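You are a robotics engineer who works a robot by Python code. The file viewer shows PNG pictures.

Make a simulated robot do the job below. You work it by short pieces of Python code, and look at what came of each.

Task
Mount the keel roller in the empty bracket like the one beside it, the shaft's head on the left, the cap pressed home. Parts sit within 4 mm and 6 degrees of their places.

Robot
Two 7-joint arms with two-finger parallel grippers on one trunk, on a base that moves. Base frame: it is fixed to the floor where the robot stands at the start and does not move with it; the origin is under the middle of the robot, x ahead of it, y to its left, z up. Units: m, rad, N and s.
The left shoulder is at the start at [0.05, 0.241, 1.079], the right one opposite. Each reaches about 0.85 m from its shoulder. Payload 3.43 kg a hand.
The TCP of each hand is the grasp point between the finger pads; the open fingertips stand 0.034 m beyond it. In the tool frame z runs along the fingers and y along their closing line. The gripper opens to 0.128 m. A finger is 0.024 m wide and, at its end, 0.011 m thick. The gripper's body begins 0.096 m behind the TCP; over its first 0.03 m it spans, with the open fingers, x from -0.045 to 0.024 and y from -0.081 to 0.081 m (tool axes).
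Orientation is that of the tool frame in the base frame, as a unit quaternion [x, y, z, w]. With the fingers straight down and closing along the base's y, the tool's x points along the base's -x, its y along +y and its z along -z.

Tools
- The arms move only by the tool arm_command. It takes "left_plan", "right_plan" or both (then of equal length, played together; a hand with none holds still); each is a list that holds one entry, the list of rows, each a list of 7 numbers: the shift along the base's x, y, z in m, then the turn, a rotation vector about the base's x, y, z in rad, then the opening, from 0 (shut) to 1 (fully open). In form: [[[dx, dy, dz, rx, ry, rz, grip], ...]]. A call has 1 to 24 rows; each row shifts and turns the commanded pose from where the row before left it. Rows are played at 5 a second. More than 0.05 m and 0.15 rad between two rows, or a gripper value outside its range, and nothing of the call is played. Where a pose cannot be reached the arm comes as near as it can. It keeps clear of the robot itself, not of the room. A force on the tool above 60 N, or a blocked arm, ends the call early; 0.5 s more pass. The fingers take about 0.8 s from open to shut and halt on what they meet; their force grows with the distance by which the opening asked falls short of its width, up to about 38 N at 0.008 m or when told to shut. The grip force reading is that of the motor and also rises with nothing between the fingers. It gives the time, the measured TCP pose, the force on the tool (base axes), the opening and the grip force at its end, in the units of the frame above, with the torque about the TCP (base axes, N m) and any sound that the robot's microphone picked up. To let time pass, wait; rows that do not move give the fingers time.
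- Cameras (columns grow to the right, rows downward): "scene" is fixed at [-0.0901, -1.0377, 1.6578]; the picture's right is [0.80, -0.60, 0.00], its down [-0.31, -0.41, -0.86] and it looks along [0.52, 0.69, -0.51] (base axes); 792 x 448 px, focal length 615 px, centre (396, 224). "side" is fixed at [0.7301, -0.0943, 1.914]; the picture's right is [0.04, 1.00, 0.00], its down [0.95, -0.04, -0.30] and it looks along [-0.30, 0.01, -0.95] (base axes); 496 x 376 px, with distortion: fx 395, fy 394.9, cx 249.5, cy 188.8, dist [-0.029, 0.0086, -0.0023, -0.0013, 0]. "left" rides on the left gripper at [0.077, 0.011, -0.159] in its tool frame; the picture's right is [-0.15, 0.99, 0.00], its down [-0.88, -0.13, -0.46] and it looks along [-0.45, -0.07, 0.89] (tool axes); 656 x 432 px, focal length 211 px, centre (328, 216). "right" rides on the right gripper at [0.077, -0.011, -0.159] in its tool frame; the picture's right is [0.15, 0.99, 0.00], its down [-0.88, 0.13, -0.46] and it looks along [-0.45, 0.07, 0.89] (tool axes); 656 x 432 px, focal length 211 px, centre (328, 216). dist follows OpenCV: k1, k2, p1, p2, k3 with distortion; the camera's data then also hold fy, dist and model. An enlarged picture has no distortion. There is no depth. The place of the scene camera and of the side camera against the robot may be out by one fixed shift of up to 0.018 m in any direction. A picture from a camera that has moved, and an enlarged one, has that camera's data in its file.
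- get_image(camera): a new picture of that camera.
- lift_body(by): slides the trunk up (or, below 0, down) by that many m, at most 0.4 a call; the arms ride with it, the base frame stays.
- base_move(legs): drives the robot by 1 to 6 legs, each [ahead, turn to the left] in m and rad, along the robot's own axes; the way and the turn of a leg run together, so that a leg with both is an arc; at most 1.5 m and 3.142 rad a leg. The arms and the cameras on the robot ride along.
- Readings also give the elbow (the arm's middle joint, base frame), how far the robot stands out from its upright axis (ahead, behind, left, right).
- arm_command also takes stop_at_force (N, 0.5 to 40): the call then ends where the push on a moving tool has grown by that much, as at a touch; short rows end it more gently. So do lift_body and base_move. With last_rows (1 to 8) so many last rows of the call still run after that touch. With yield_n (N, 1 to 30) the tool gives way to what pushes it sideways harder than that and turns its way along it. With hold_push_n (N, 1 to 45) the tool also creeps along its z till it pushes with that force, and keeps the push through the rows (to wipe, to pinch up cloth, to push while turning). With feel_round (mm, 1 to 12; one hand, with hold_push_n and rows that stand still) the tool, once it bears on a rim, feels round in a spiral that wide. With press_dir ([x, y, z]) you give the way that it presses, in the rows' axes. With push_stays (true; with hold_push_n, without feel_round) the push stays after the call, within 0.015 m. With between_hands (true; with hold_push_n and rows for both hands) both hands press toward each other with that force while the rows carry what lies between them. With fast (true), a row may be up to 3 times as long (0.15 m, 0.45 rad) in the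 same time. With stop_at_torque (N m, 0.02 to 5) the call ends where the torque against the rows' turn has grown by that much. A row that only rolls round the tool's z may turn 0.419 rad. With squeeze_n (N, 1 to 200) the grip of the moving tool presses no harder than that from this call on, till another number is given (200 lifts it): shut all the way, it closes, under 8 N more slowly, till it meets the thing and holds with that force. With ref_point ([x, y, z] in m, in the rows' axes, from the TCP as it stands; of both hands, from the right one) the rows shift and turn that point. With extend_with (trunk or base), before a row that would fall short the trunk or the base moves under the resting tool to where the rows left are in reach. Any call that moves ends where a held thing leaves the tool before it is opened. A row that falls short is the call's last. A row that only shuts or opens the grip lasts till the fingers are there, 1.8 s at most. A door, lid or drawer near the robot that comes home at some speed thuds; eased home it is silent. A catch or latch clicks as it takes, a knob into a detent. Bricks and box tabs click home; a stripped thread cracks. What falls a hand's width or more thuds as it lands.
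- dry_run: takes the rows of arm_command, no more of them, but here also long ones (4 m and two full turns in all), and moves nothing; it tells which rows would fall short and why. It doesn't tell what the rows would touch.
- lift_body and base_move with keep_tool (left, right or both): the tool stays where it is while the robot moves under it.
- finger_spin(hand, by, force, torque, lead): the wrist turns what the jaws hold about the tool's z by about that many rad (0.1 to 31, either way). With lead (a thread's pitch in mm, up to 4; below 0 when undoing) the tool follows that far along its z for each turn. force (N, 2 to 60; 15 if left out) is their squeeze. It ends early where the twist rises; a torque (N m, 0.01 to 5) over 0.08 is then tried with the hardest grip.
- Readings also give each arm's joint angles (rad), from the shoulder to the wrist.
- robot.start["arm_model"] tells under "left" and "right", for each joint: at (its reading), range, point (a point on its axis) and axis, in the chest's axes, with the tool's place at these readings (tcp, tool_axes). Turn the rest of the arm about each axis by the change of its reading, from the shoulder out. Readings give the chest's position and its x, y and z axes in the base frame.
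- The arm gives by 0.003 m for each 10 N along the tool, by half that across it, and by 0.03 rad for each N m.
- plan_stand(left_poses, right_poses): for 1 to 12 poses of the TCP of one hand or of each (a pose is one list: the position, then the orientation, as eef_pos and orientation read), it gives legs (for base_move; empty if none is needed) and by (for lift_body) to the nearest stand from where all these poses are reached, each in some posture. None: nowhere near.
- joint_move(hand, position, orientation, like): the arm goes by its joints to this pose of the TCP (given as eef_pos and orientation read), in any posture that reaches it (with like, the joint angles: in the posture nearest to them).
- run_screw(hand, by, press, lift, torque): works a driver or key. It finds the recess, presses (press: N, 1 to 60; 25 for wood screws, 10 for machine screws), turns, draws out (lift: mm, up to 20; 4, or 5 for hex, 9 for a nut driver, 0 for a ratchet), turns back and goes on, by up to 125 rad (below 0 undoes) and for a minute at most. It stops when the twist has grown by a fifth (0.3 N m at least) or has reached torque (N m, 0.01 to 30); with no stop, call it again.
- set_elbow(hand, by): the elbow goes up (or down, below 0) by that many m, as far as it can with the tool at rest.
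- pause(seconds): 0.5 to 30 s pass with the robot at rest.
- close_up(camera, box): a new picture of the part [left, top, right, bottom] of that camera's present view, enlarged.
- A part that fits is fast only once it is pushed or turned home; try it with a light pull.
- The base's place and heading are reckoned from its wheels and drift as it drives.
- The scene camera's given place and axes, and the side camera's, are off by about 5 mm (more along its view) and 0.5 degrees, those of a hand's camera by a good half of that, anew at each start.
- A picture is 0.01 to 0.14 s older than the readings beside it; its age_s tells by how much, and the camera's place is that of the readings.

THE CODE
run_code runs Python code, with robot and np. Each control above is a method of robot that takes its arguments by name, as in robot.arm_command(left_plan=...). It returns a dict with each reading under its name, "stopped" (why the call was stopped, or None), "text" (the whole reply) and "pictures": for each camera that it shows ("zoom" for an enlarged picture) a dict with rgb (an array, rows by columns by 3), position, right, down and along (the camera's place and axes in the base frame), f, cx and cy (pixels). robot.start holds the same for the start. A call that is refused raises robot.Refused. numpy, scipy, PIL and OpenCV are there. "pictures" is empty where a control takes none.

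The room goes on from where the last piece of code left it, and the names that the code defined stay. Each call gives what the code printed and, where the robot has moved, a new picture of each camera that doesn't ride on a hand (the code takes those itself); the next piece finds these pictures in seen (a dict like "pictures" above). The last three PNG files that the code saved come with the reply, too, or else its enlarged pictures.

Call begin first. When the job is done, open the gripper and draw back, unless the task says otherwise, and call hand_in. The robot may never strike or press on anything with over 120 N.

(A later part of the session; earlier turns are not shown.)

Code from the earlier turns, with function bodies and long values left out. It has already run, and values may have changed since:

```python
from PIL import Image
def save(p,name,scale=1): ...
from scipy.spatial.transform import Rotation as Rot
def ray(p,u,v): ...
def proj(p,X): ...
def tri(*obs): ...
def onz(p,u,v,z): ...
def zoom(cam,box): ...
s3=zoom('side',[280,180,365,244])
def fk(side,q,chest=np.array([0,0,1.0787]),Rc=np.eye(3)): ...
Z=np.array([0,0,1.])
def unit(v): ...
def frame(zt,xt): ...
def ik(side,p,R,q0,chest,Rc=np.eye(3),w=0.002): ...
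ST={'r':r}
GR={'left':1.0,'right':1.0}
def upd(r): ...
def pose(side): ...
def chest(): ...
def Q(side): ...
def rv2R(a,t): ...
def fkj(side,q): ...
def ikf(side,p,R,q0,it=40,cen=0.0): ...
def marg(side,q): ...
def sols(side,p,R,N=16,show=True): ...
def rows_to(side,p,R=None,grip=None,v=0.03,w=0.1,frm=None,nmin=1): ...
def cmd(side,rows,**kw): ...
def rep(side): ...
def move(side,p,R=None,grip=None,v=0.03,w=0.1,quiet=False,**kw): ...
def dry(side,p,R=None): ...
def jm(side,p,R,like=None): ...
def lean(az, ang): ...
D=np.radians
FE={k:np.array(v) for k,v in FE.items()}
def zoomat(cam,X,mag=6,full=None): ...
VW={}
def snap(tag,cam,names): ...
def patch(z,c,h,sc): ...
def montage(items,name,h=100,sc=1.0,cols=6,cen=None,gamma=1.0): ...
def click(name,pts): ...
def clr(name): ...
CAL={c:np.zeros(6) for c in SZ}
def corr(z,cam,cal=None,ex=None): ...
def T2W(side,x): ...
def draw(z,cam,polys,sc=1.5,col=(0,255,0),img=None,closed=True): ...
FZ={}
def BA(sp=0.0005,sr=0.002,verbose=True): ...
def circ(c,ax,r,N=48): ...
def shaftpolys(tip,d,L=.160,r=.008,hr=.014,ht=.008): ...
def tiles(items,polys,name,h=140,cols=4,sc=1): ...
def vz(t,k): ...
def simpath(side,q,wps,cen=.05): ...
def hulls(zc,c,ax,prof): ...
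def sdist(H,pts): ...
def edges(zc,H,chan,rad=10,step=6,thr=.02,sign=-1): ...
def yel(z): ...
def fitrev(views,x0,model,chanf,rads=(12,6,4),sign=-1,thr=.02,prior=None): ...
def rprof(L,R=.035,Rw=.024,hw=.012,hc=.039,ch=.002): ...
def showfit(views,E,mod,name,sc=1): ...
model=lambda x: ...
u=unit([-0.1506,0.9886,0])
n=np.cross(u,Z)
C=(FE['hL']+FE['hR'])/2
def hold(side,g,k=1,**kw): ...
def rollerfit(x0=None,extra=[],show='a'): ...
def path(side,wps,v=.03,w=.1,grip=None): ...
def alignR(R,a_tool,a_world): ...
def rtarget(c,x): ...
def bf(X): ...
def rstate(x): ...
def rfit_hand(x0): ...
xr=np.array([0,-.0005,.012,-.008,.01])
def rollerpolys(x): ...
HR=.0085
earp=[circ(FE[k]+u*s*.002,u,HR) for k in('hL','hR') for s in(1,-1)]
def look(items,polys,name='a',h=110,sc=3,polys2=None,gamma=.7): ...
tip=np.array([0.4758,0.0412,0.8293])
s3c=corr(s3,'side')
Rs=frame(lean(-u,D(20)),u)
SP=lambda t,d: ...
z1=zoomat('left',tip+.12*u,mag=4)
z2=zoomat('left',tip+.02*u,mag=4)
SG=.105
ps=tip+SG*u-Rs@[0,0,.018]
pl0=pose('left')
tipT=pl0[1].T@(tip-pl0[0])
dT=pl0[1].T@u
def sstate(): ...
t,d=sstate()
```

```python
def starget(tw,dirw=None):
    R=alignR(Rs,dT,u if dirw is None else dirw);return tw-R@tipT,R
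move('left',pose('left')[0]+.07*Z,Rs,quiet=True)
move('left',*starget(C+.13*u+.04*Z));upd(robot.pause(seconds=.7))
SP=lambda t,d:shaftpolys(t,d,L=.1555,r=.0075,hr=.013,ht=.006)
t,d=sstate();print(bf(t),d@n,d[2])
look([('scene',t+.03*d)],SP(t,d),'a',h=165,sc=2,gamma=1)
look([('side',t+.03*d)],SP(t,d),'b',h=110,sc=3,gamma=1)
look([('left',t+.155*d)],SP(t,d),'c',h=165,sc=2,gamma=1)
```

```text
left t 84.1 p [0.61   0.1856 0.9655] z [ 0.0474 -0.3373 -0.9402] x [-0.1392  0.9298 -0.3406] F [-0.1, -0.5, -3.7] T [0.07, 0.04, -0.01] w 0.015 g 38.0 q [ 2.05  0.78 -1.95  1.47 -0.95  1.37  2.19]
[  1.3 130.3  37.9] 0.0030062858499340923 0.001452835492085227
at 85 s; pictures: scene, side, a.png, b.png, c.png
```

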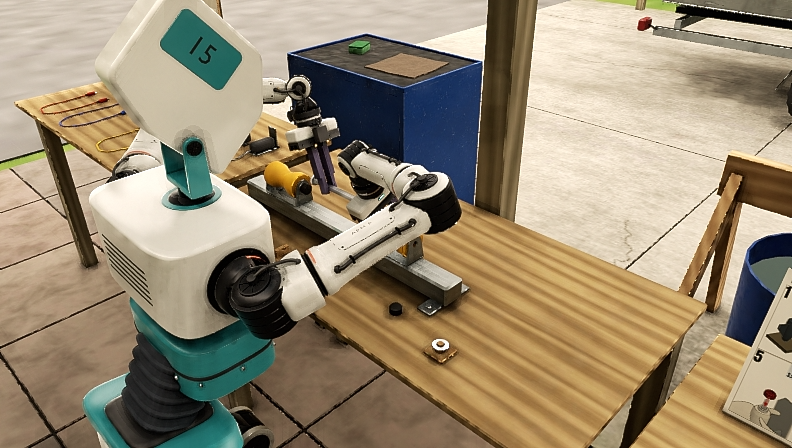

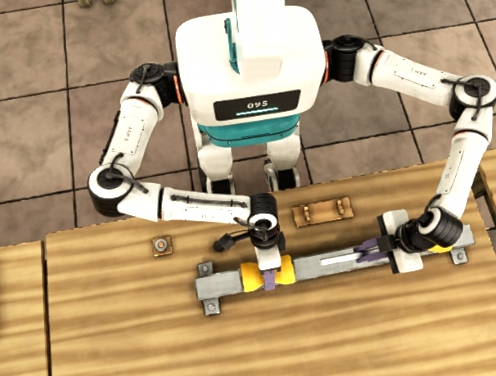

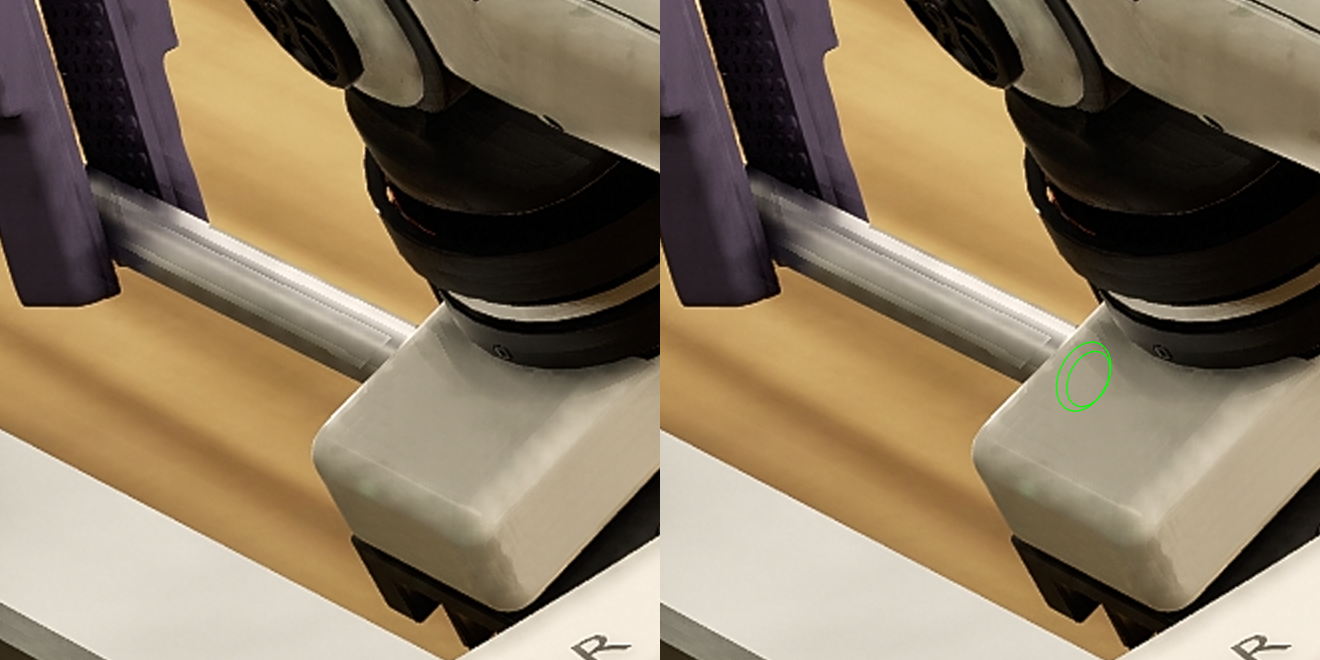

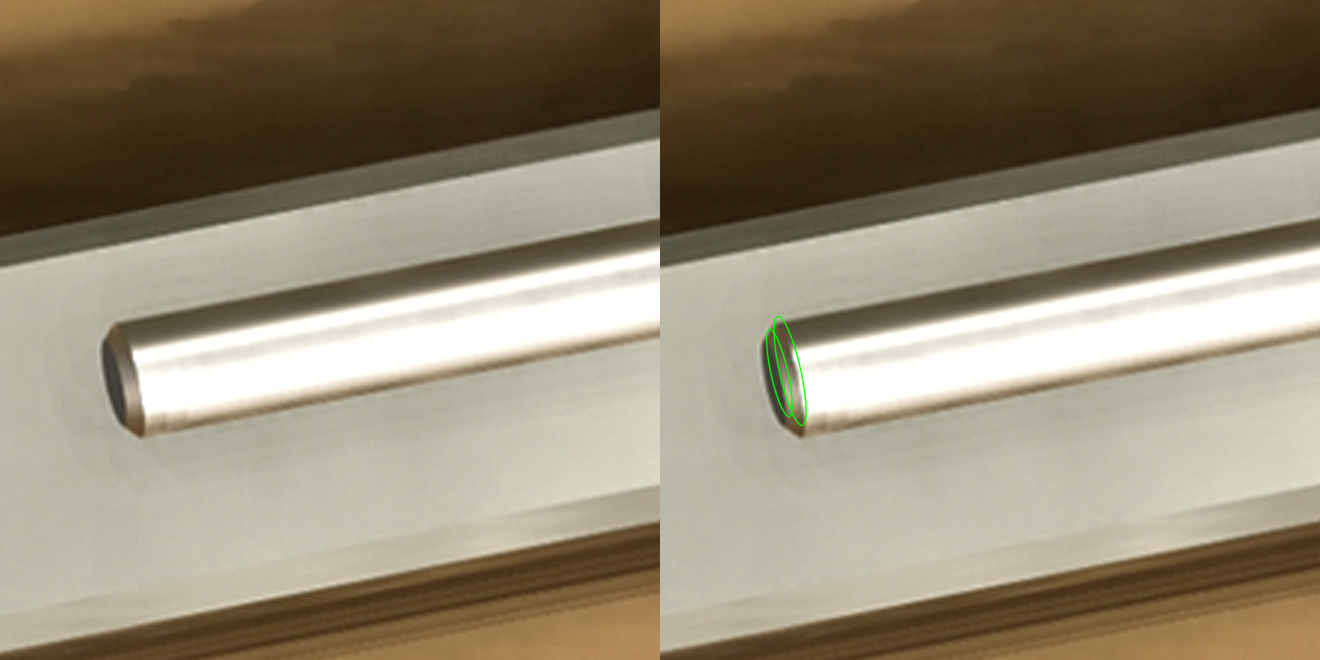

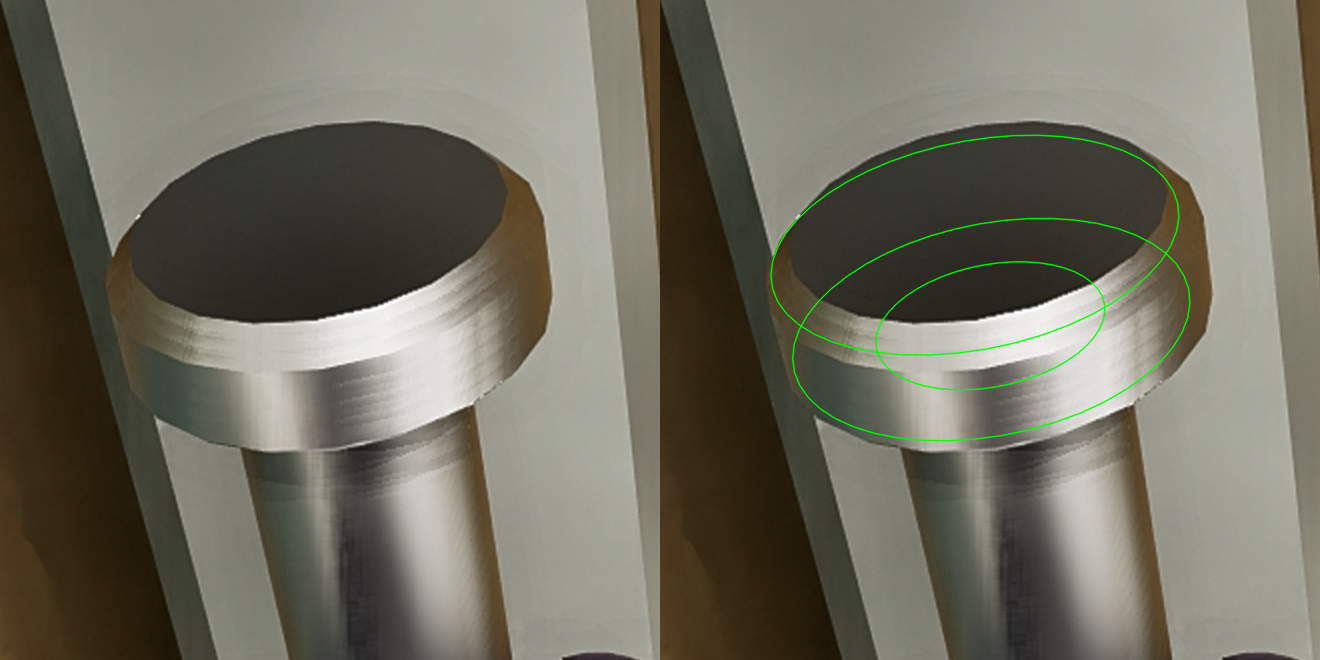

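```python
tipT[1]=0.0002;dT[1]=0;tipT=tipT-dT*.0006
SP=lambda t,d:shaftpolys(t,d,L=.156,r=.0075,hr=.014,ht=.007)+[circ(t+d*s,d,.0075) for s in(.02,.05,.08)]
t,d=sstate();print(bf(t),d@n,d[2])
look([('scene',t+.06*d)],SP(t,d),'a',h=110,sc=3,gamma=1)
look([('left',t+.03*d)],SP(t,d),'b',h=165,sc=2,gamma=1)
```

```text
[  2.4 129.7  37.9] 0.0036519860066982768 0.0014509575145561858
at 85 s; pictures: a.png, b.png
```

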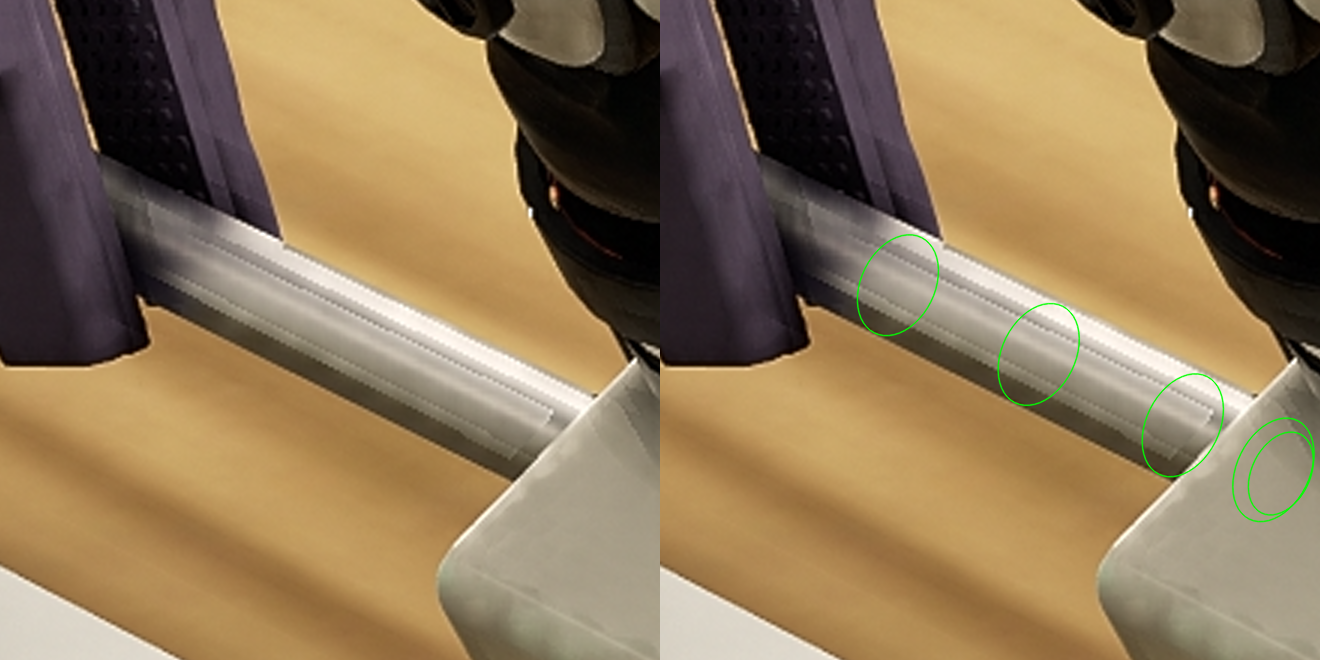

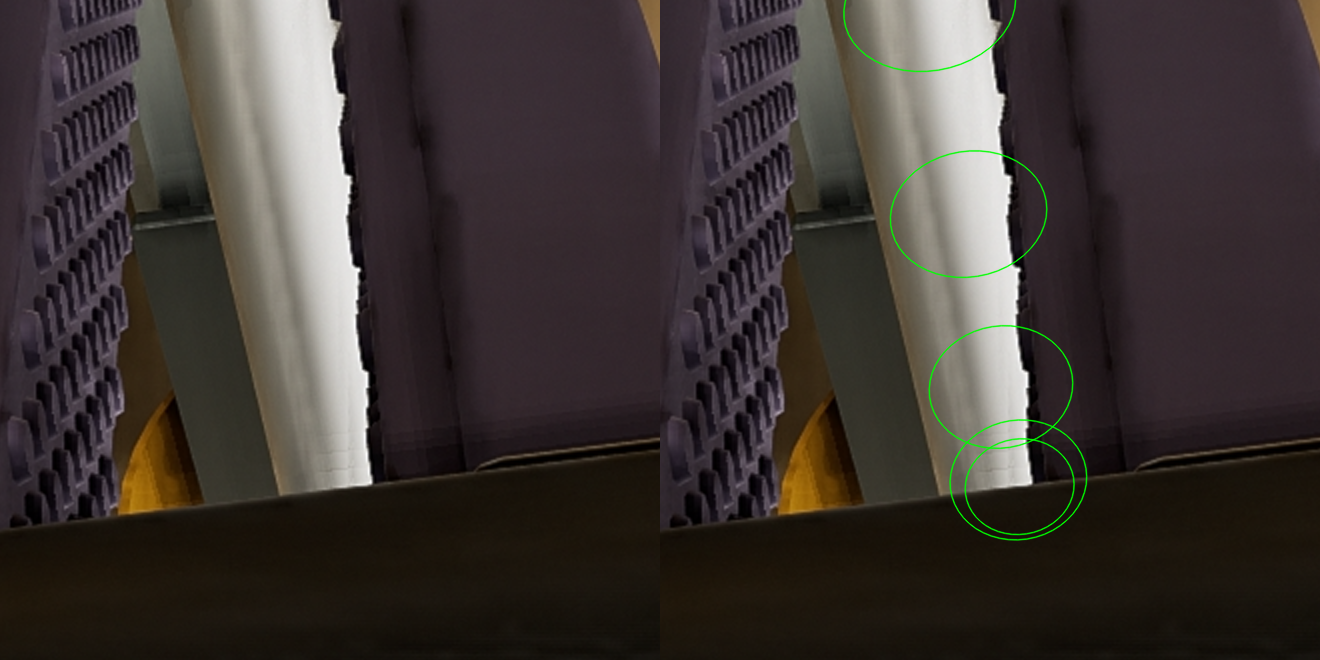

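```python
tipT[1]=0;tipT=tipT+pose('left')[1].T@[0,0,.0004]
SP=lambda t,d:shaftpolys(t,d,L=.156,r=.008,hr=.014,ht=.007)+[circ(t+d*s,d,.008) for s in(.02,.05,.08)]
def srep(): t,d=sstate();print('tip',bf(t),'dir n,z',round(d@n,4),round(d[2],4),'FL',fb('left'),'FR',fb('right'))
def fb(s): F=np.array(ST['r'][s+'_wrist_force']);return np.round([F@n,F@u,F[2]],1)
move('left',*starget(C+.085*u+.003*Z),v=.015);srep()
move('left',*starget(C+.074*u+.0002*Z),v=.005,stop_at_force=4);upd(robot.pause(seconds=.6));srep();rstate(xr)
t,d=sstate()
look([('side',t)],SP(t,d),'a',h=80,sc=4,gamma=1,polys2=earp)
look([('left',t)],SP(t,d),'b',h=110,sc=3,gamma=.7,polys2=earp)
```

```text
left t 86.0 p [0.6143 0.1398 0.9293] z [ 0.0571 -0.3363 -0.94  ] x [-0.1459  0.9286 -0.3411] F [-0.2, 0.3, -2.2] T [0.03, 0.02, 0.0] w 0.015 g 38.1 q [ 1.99  0.72 -1.96  1.54 -1.    1.24  2.29]
tip [ 1.  83.7  2.3] dir n,z -0.0062 0.0009 FL [-0.2  0.3 -2.2] FR [-0.5 -1.3 -3.3]
left t 86.9 p [0.6152 0.1318 0.9277] z [ 0.0465 -0.3415 -0.9387] x [-0.1407  0.9281 -0.3446] F [-0.1, 1.4, -2.7] T [0.07, 0.02, 0.01] w 0.015 g 38.1 q [ 1.98  0.69 -1.96  1.52 -0.99  1.24  2.29]
tip [-0.5 75.9  0.9] dir n,z 0.0027 -0.0013 FL [ 0.2  0.4 -3.1] FR [ 0.6 -0.6 -4.3]
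roller R end [  0.7 -63.5   0.3] L end [ 0.9 62.5  0.6]
at 87 s; pictures: scene, side, a.png, b.png
```

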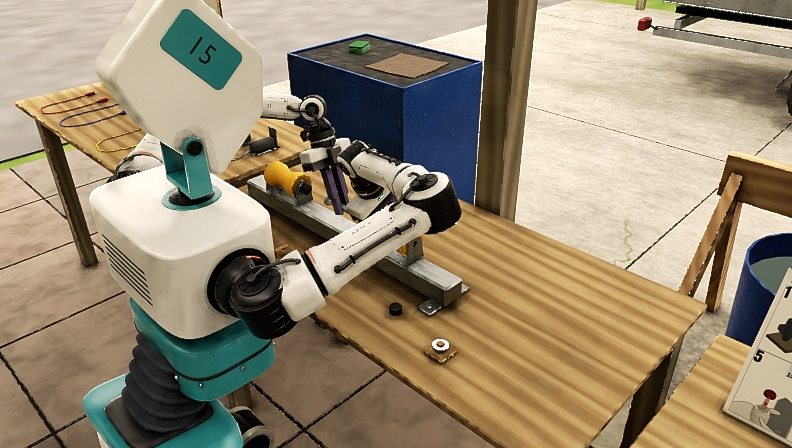

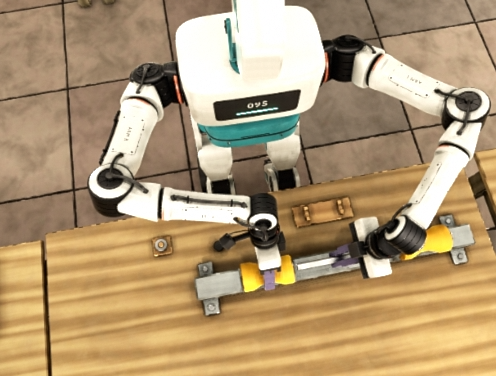

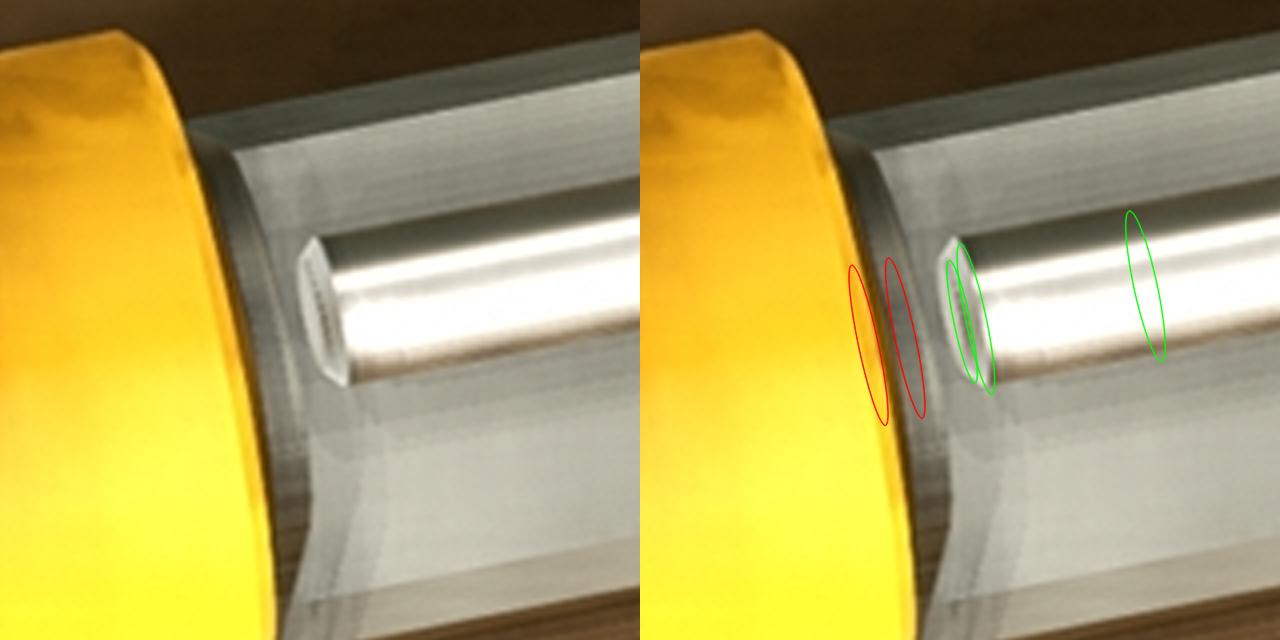

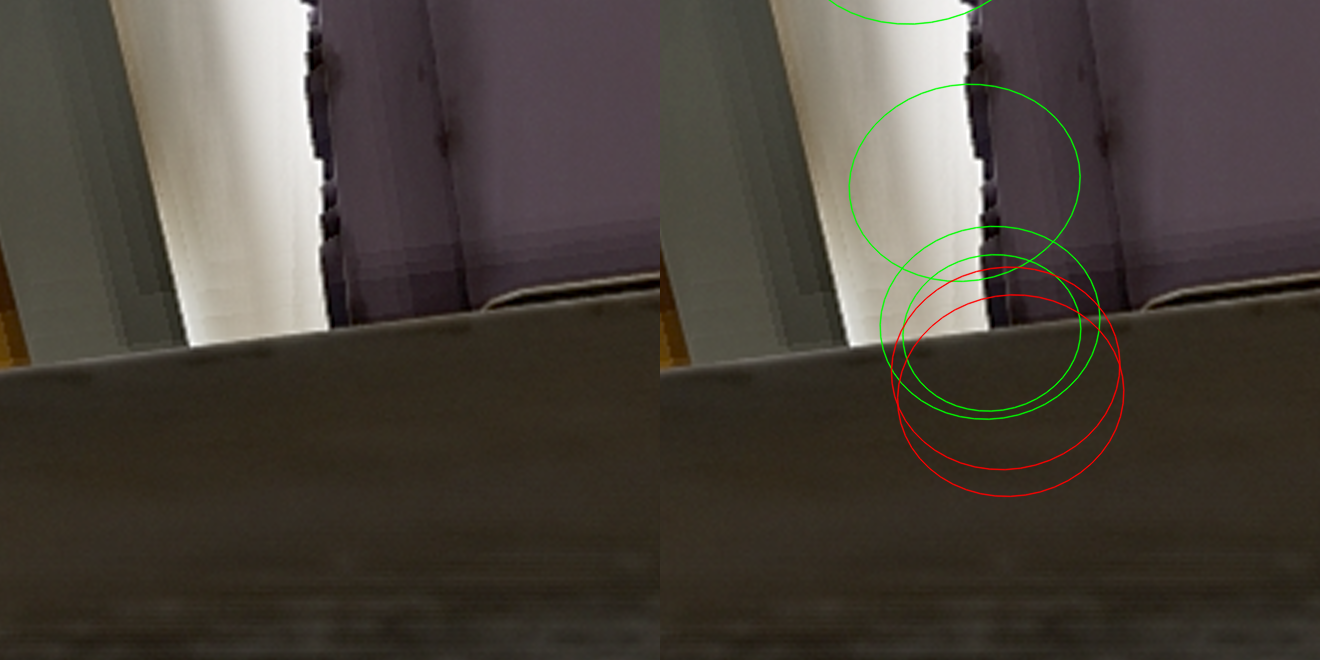

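```python
for t,v in VW.items():
    if v['pose'] is None: continue
    p,R=v['pose'];f=v['full'];print(t,R.T@(f['position']-p),R.T@f['along'],R.T@f['right'])
f=robot.get_image(camera='left');print(f['text']);p,R=pose('left');f=f['pictures']['left'];print(R.T@(f['position']-p),R.T@f['along'],R.T@f['right'])
print(ST['r']['text'])
pf,Rf=fkj('left',Q('left'))[:2];print(pf-p,Rot.from_matrix(Rf@R.T).as_rotvec())
```

```text
L1 [ 0.0761  0.0123 -0.1617] [-0.4526 -0.0666  0.8893] [-0.1468  0.9891 -0.0007]
L2 [ 0.0759  0.0122 -0.1589] [-0.4517 -0.0663  0.8898] [-0.1447  0.9895  0.0003]
L3 [ 0.0774  0.0103 -0.159 ] [-0.4515 -0.0651  0.8898] [-0.1448  0.9895 -0.0011]
L4 [ 0.0766  0.01   -0.1595] [-0.4513 -0.0656  0.89  ] [-0.1461  0.9892 -0.0013]
L5 [ 0.0787  0.0113 -0.159 ] [-0.4494 -0.0648  0.891 ] [-0.145   0.9894 -0.0011]
R1 [ 0.0789 -0.0102 -0.1581] [-0.4521  0.0653  0.8896] [0.1472 0.989  0.0023]
R2 [ 0.0772 -0.0106 -0.1579] [-0.4521  0.0685  0.8893] [ 0.146   0.9893 -0.002 ]
R3 [ 0.0775 -0.0114 -0.1582] [-0.4515  0.0649  0.8898] [0.1437 0.9896 0.0008]
R4 [ 0.0761 -0.0109 -0.1601] [-0.4509  0.0674  0.8901] [ 0.146   0.9893 -0.0009]
R5 [ 0.0775 -0.0103 -0.1581] [-0.452   0.066   0.8896] [0.1451 0.9894 0.0004]
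R6 [ 0.078  -0.0126 -0.16  ] [-0.4509  0.0686  0.89  ] [ 0.1458  0.9893 -0.0024]
R7 [ 0.0781 -0.013  -0.159 ] [-0.451   0.0695  0.8898] [ 0.1468  0.9891 -0.0028]
taken
[ 0.0763  0.0099 -0.1596] [-0.4511 -0.0673  0.8899] [-0.1471  0.9892  0.0002]
time: 87.5
left_eef_pos: [0.6152, 0.1321, 0.9276]
left_orientation: [0.642, 0.746, -0.116, 0.13]
left_wrist_force: [0.1, 0.4, -3.1]
left_mean force: [0.16, 0.0, -2.63]
left_wrist_torque: [0.03, 0.04, 0.04]
left_width: 0.015
left_grasp_force: 37.6
left_joint angles: [1.981, 0.691, -1.955, 1.524, -0.986, 1.239, 2.292]
left_elbow: [0.3496, 0.3722, 1.1729]
right_eef_pos: [0.6391, -0.0555, 0.9211]
right_orientation: [0.737, -0.641, 0.143, -0.162]
right_wrist_force: [0.7, -0.5, -4.3]
right_mean force: [0.06, 0.03, -3.51]
right_wrist_torque: [-0.02, 0.01, -0.02]
right_width: 0.048
right_grasp_force: 35.7
right_joint angles: [1.909, 0.332, -1.785, 1.747, 1.433, -1.342, -0.14]
right_elbow: [0.4945, -0.3632, 1.1703]
trunk travel left (down, up): [-0.25, 0.151]
robot x, y, heading: [0.123, -0.0819, 0.126]
stands out: [0.58, 0.28, 0.496, 0.381]
chest position: [0.1232, -0.0848, 1.0794]
chest axes: [[0.9922, 0.1249, -0.0005], [-0.1249, 0.9922, 0.0], [0.0005, 0.0001, 1.0]]
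[-0.0009 -0.0025  0.0012] [-0.0012 -0.0016 -0.003 ]
at 87 s; pictures: none, as the robot has not moved
```

```python
def mount(s):
    sg=1 if s=='left' else -1
    r_=unit([-sg*.1457,.9893,0]);a=unit([-.4514,-sg*.0665,.8898]);a=unit(a-r_*(a@r_));return np.array([.0772,sg*.0111,-.1591]),np.stack([r_,np.cross(a,r_),a],1)
def campose(s,z):
    Rm=np.stack([z['right'],z['down'],z['along']],1);Uu,_,Vt=np.linalg.svd(Rm);Rm=Uu@Vt
    t,Rt=mount(s);R=Rm@Rt.T;return z['position']-R@t,R
pose_read=pose
def pose(s): return campose(s,robot.get_image(camera=s)['pictures'][s])
for k,(z,pp,w) in list(FZ.items()): FZ[k]=(z,campose(k[0],z),w)
F,Cc,EX2=BA(sp=.0001,sr=.0003)
F,Cc,EX2=BA(sp=.0005,sr=.002)
print(pose('left')[0],pose_read('left')[0],pose('right')[0],pose_read('right')[0])
```

```text
rms px 1.0669445833294644 chi2 175.2155823791613 th [0.0033 0.0117 0.0008 0.0331] finger res [-1.1547 -0.9243 -0.5025 -1.4387  0.8172  0.3154  0.0742  1.8791 -1.834   0.8    -1.2976 -1.9957 -3.5158 -3.7257 -4.7058 -2.3781]
bL [ 0.6373 -0.0151  0.8697] [0.0003 0.0003 0.0005]
bR [ 0.6493 -0.0939  0.8688] [0.0003 0.0005 0.0007]
cap [ 0.5527 -0.182   0.8166] [0.0002 0.0003 0.0004]
fF [ 0.7185 -0.2049  0.812 ] [0.0002 0.0003 0.0004]
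fN [ 0.6152 -0.2204  0.8129] [0.0002 0.0003 0.0003]
hL [0.6333 0.0129 0.9108] [0.0002 0.0003 0.0003]
hR [ 0.6533 -0.1217  0.9102] [0.0002 0.0003 0.0003]
peg [ 0.5441 -0.3428  0.8258] [0.0003 0.0003 0.0006]
rol [ 0.6291 -0.467   0.9266] [0.0003 0.0003 0.0003]
left [ 0.0012  0.0024 -0.0058 -0.0044 -0.0055  0.0016]
right [ 0.0036  0.0008  0.0007 -0.0004 -0.0009  0.0043]
scene [-0.0037  0.0007 -0.0174  0.0024 -0.      0.003 ]
side [-0.0043  0.0084 -0.008   0.0043 -0.0024  0.0048]
L1 [-0.0001  0.     -0.      0.0001  0.0002 -0.0002]
L2 [-0.0001  0.     -0.      0.0001  0.0002 -0.0001]
L3 [ 0.0001  0.0001 -0.      0.0002 -0.0002  0.0001]
L4 [ 0.0001 -0.0001  0.0001 -0.0004 -0.0001  0.0003]
R1 [ 0.0001  0.0001  0.      0.0004 -0.0002 -0.0002]
R2 [ 0.      0.0001  0.0001  0.0005 -0.      0.    ]
R3 [-0.0002 -0.0002 -0.0001 -0.0006  0.0004  0.0004]
R4 [ 0.0002 -0.      0.     -0.0001 -0.0005  0.    ]
R5 [ 0.     -0.      0.      0.0002 -0.0002 -0.0002]
R6 [-0.     -0.0001 -0.0001 -0.0002  0.0002 -0.0002]
rms px 0.5348654407435359 chi2 50.831453880440556 th [0.0037 0.0117 0.0006 0.0337] finger res [-0.8447 -0.28   -0.1797 -0.6854  0.995  -0.052   0.1899  1.3284  1.0751  1.1133  1.1114 -1.5402 -0.1487 -1.2551 -1.8105  0.1634]
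bL [ 0.6378 -0.0155  0.8688] [0.0004 0.0006 0.0007]
bR [ 0.65   -0.0942  0.8678] [0.0004 0.0007 0.0008]
cap [ 0.5539 -0.1822  0.8161] [0.0004 0.0005 0.0006]
fF [ 0.7192 -0.2047  0.8119] [0.0004 0.0005 0.0006]
fN [ 0.6162 -0.2203  0.8125] [0.0004 0.0005 0.0005]
hL [0.6337 0.0124 0.9101] [0.0003 0.0005 0.0005]
hR [ 0.6538 -0.1218  0.9097] [0.0003 0.0004 0.0005]
peg [ 0.5457 -0.342   0.8254] [0.0005 0.0005 0.0008]
rol [ 0.6303 -0.4661  0.9262] [0.0006 0.0005 0.0006]
left [ 0.0001  0.0021 -0.0045 -0.0041 -0.0011  0.0036]
right [ 0.0032  0.0004  0.0022  0.0008 -0.0013  0.0017]
scene [-0.0012 -0.0007 -0.0124  0.001  -0.0012  0.0024]
side [-0.006   0.0082 -0.0044  0.0027 -0.0013  0.0032]
L1 [-0.0002  0.0001 -0.0001  0.0003  0.0009 -0.0014]
L2 [-0.0001 -0.0001 -0.0001  0.0002  0.0004  0.0006]
L3 [ 0.      0.0003  0.      0.0001 -0.0008  0.0005]
L4 [ 0.0002 -0.0001  0.0003 -0.001  -0.0004  0.0003]
R1 [ 0.      0.0006 -0.0002  0.0013 -0.0011 -0.0013]
R2 [ 0.0003  0.0002  0.0002  0.0019 -0.0016  0.0006]
R3 [-0.0004 -0.0003 -0.0004 -0.0019  0.0015  0.0003]
R4 [ 0.0003 -0.0003  0.0003 -0.001  -0.0012  0.0015]
R5 [ 0.      0.      0.      0.0013  0.0002 -0.0014]
R6 [-0.0002 -0.0004 -0.0001 -0.0003  0.001  -0.0005]
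[0.6139 0.1312 0.9284] [0.6152 0.1321 0.9276] [ 0.639  -0.0559  0.9202] [ 0.6391 -0.0555  0.9211]
at 87 s; pictures: none, as the robot has not moved
```

```python
FE.update(F);CAL.update(Cc);EX=EX2;C=(FE['hL']+FE['hR'])/2;earp=[circ(FE[k]+u*s*.002,u,HR) for k in('hL','hR') for s in(1,-1)]
pose_cam=pose
def pose(s):
    p1,R1=pose_cam(s);p2,R2=pose_read(s);return (p1+p2)/2,Rot.from_rotvec(Rot.from_matrix(R2@R1.T).as_rotvec()/2).as_matrix()@R1
def step(side,dn=0,du=0,dz=0,k=1,rot=(0,0,0),grip=None,**kw):
    d=(dn*n+du*u+dz*Z)/1000/k;rv=(rot[0]*n+rot[1]*u+rot[2]*Z)/k
    return cmd(side,[[*map(float,d),*map(float,rv),GR[side] if grip is None else grip]]*k,**kw)
step('left',dn=1.2,dz=-.5,du=-2);srep()
step('left',du=-8,k=8,stop_at_force=6);upd(robot.pause(seconds=.5));srep()
t,d=sstate()
look([('side',t+.01*u)],SP(t,d),'a',h=80,sc=4,gamma=1,polys2=earp)
```

```text
tip [ 0.6 72.1  1.9] dir n,z 0.0038 -0.0014 FL [ 1.2 -0.3 -2.7] FR [-1.  -0.7 -3.3]
tip [-0.1 64.7  0.3] dir n,z 0.0035 -0.0021 FL [-0.1  0.4 -3.5] FR [ 0.8 -0.1 -3. ]
at 90 s; pictures: scene, side, a.png
```

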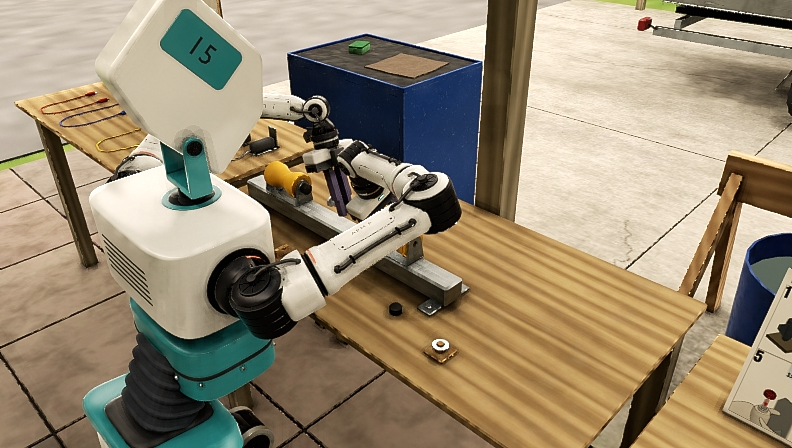

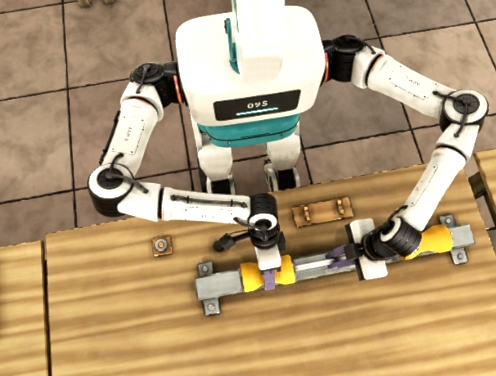

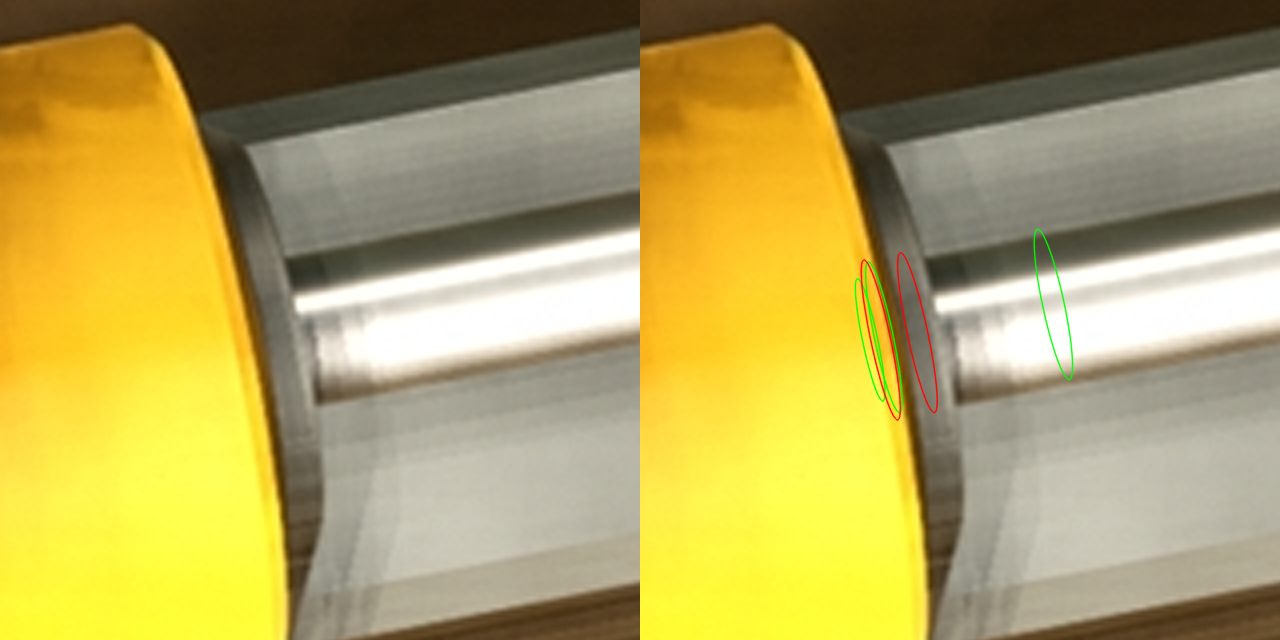

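```python
for du,k in((-12,8),(-30,10),(-32,10)):
    r=step('left',du=du,k=k,stop_at_force=8);s_=r['stopped'];upd(robot.pause(seconds=.5));srep()
    if s_: break
t,d=sstate()
save(zoomat('side',C+.05*u,mag=4),'a.png',2)
```

```text
tip [-0.2 53.3  1.1] dir n,z 0.0024 -0.0024 FL [ 0.4 -1.  -2. ] FR [ 0.1 -0.4 -3.6]
tip [ 0.3 22.3  1.9] dir n,z 0.0026 -0.0012 FL [ 0.8  0.1 -3.6] FR [ 1.4 -0.7 -2.9]
tip [ -0.1 -10.2   1.1] dir n,z 0.0042 -0.0023 FL [-0.8 -0.5 -2.5] FR [ 0.3  0.2 -3.6]
at 98 s; pictures: scene, side, a.png
```

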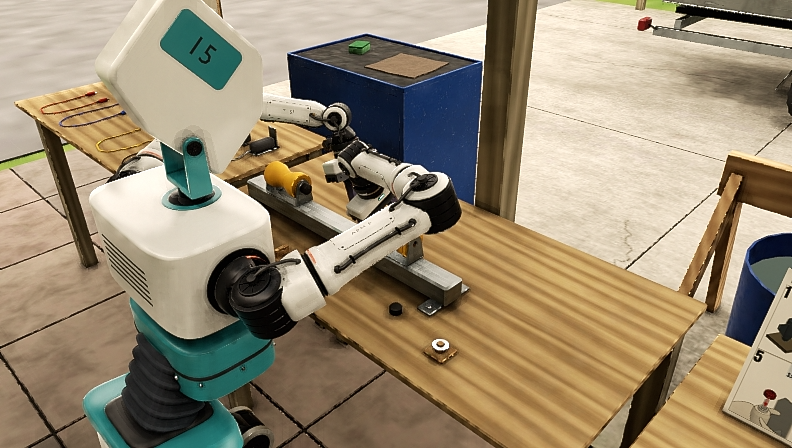

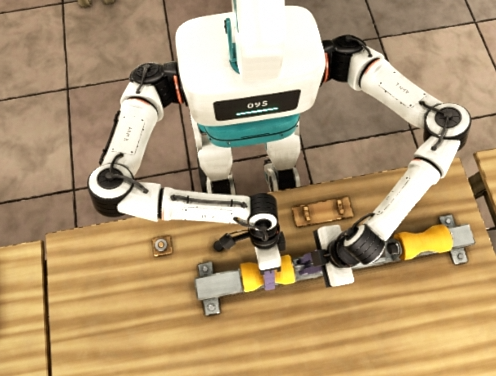

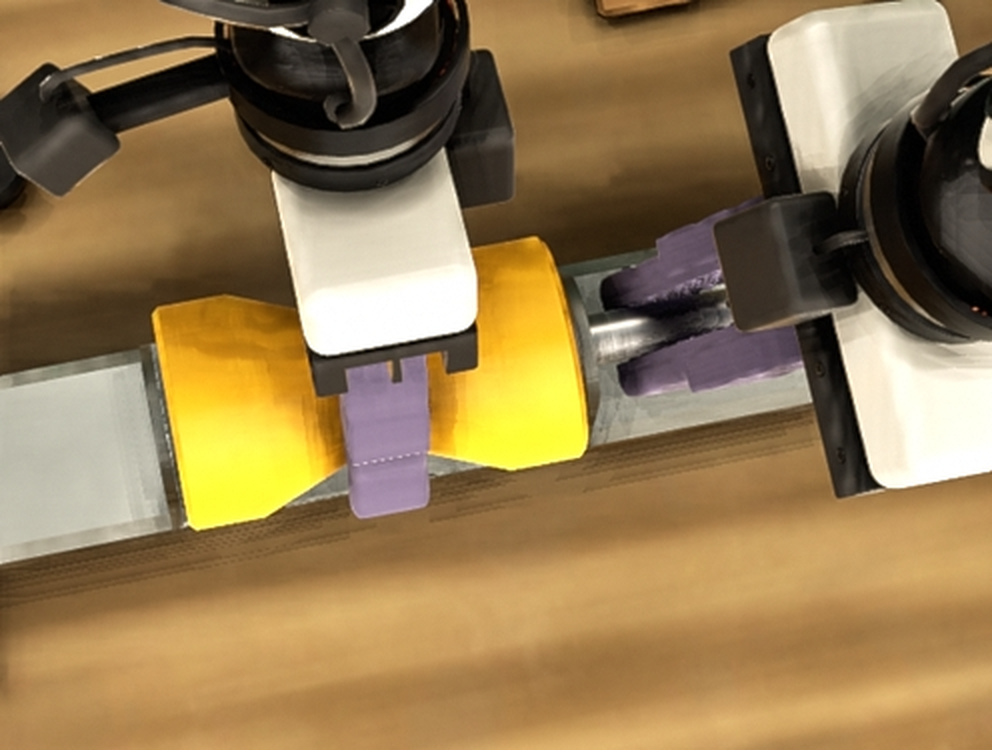

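```python
hold('left',.16);hold('left',.33);srep()
CORN=np.array([-.012,0,.034])
def lcorner(c,R=None): R=Rs if R is None else R;return c-R@CORN,R
step('left',du=85,dz=10,k=6)
move('left',*lcorner(C+.162*u-.001*Z));hold('left',0.,2);upd(robot.pause(seconds=.5))
print(bf(T2W('left',CORN)),fb('left'),fb('right'))
t=C-.010*u
look([('side',C+.14*u)],SP(t,u),'a',h=160,sc=2,gamma=1,polys2=earp)
save(zoomat('left',C+.14*u,mag=3),'b.png',1.5)
```

```text
left t 99.2 p [0.6293 0.0468 0.9288] z [ 0.0466 -0.3415 -0.9387] x [-0.1388  0.9284 -0.3447] F [0.5, -0.5, 0.4] T [0.02, -0.01, 0.04] w 0.0203 g 0.1 q [ 1.95  0.48 -1.92  1.45 -0.98  1.18  2.42]
left t 100.0 p [0.6296 0.0469 0.9285] z [ 0.0464 -0.3415 -0.9387] x [-0.139   0.9284 -0.3446] F [0.1, -0.4, -0.5] T [-0.01, -0.04, 0.0] w 0.042 g 0.0 q [ 1.95  0.48 -1.92  1.45 -0.98  1.18  2.42]
tip [  0.7 -10.2   2. ] dir n,z 0.0042 -0.0028 FL [ 0.  -0.4 -0.5] FR [-0.9 -1.5 -4.6]
left t 102.3 p [0.6159 0.128  0.9355] z [ 0.0533 -0.3344 -0.9409] x [-0.1448  0.9297 -0.3387] F [0.9, 0.0, -0.1] T [0.03, 0.0, -0.02] w 0.042 g 0.1 q [ 2.01  0.68 -1.96  1.52 -0.98  1.24  2.31]
left t 103.5 p [0.6153 0.1278 0.9366] z [ 0.0526 -0.3357 -0.9405] x [-0.1453  0.9292 -0.3397] F [0.0, 0.5, 0.4] T [0.0, 0.01, 0.03] w 0.0002 g 29.7 q [ 2.01  0.68 -1.96  1.52 -0.98  1.24  2.31]
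[ -0.5 161.8  -1.4] [ 0.8  1.1 -0.4] [-0.8  0.3 -3.1]
at 104 s; pictures: scene, side, a.png, b.png
```

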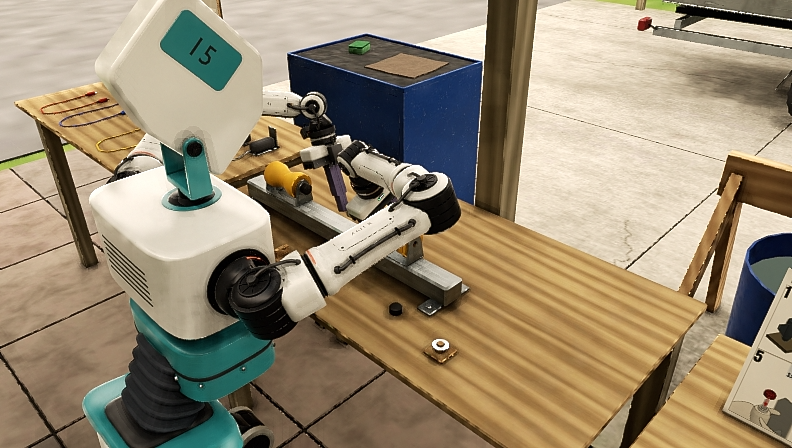

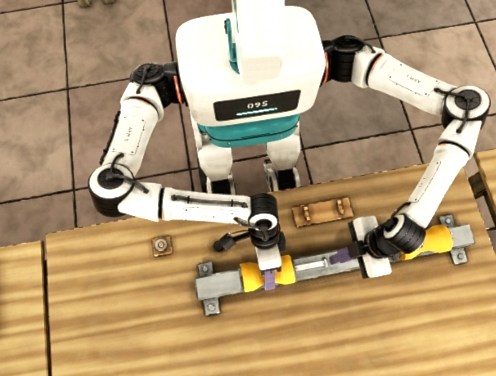

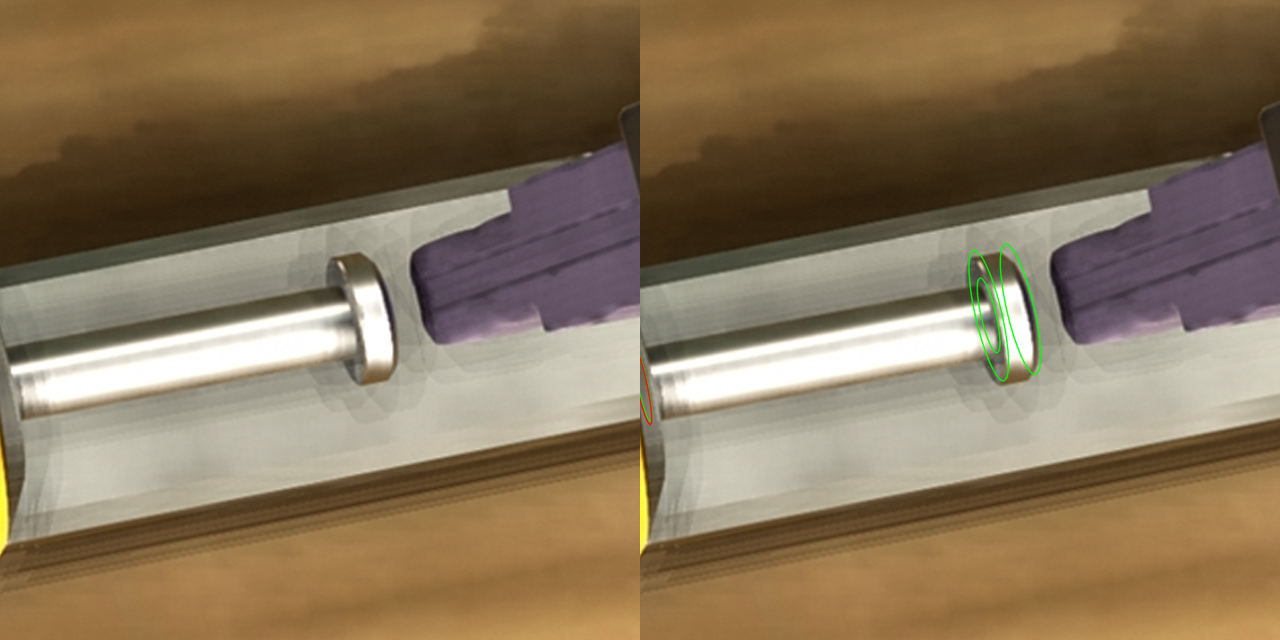

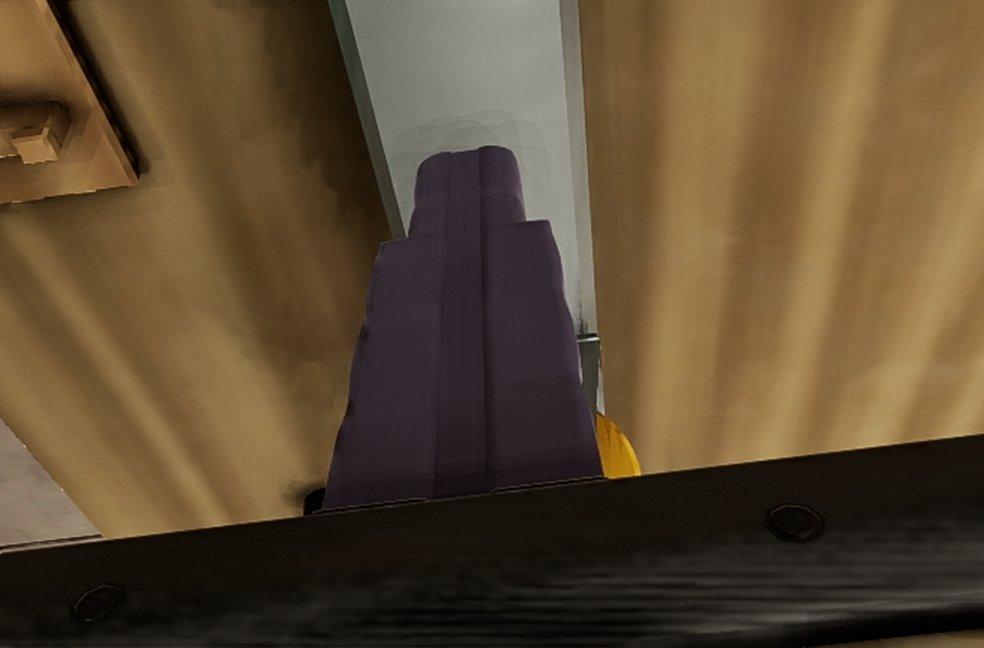

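```python
def crep(): print('corner',bf(T2W('left',CORN)),'FL',fb('left'),'FR',fb('right'))
step('left',dz=-2,dn=.7)
r=step('left',du=-60,k=20,stop_at_force=8);s_=r['stopped'];upd(robot.pause(seconds=.5));crep()
if not s_:
    r=step('left',du=-16,k=16,stop_at_force=8);upd(robot.pause(seconds=.5));crep()
save(zoomat('side',C,mag=5),'a.png',2);save(zoomat('scene',FE['hR']),'b.png',1.5)
```

```text
corner [  1.6 102.2  -3.4] FL [-0.3  0.9 -0.7] FR [ 0.7 -0.8 -4.5]
corner [ 2.8 85.6 -3.2] FL [-0.3  0.8  0.3] FR [ 0.4  0.5 -3.8]
at 114 s; pictures: scene, side, a.png, b.png
```

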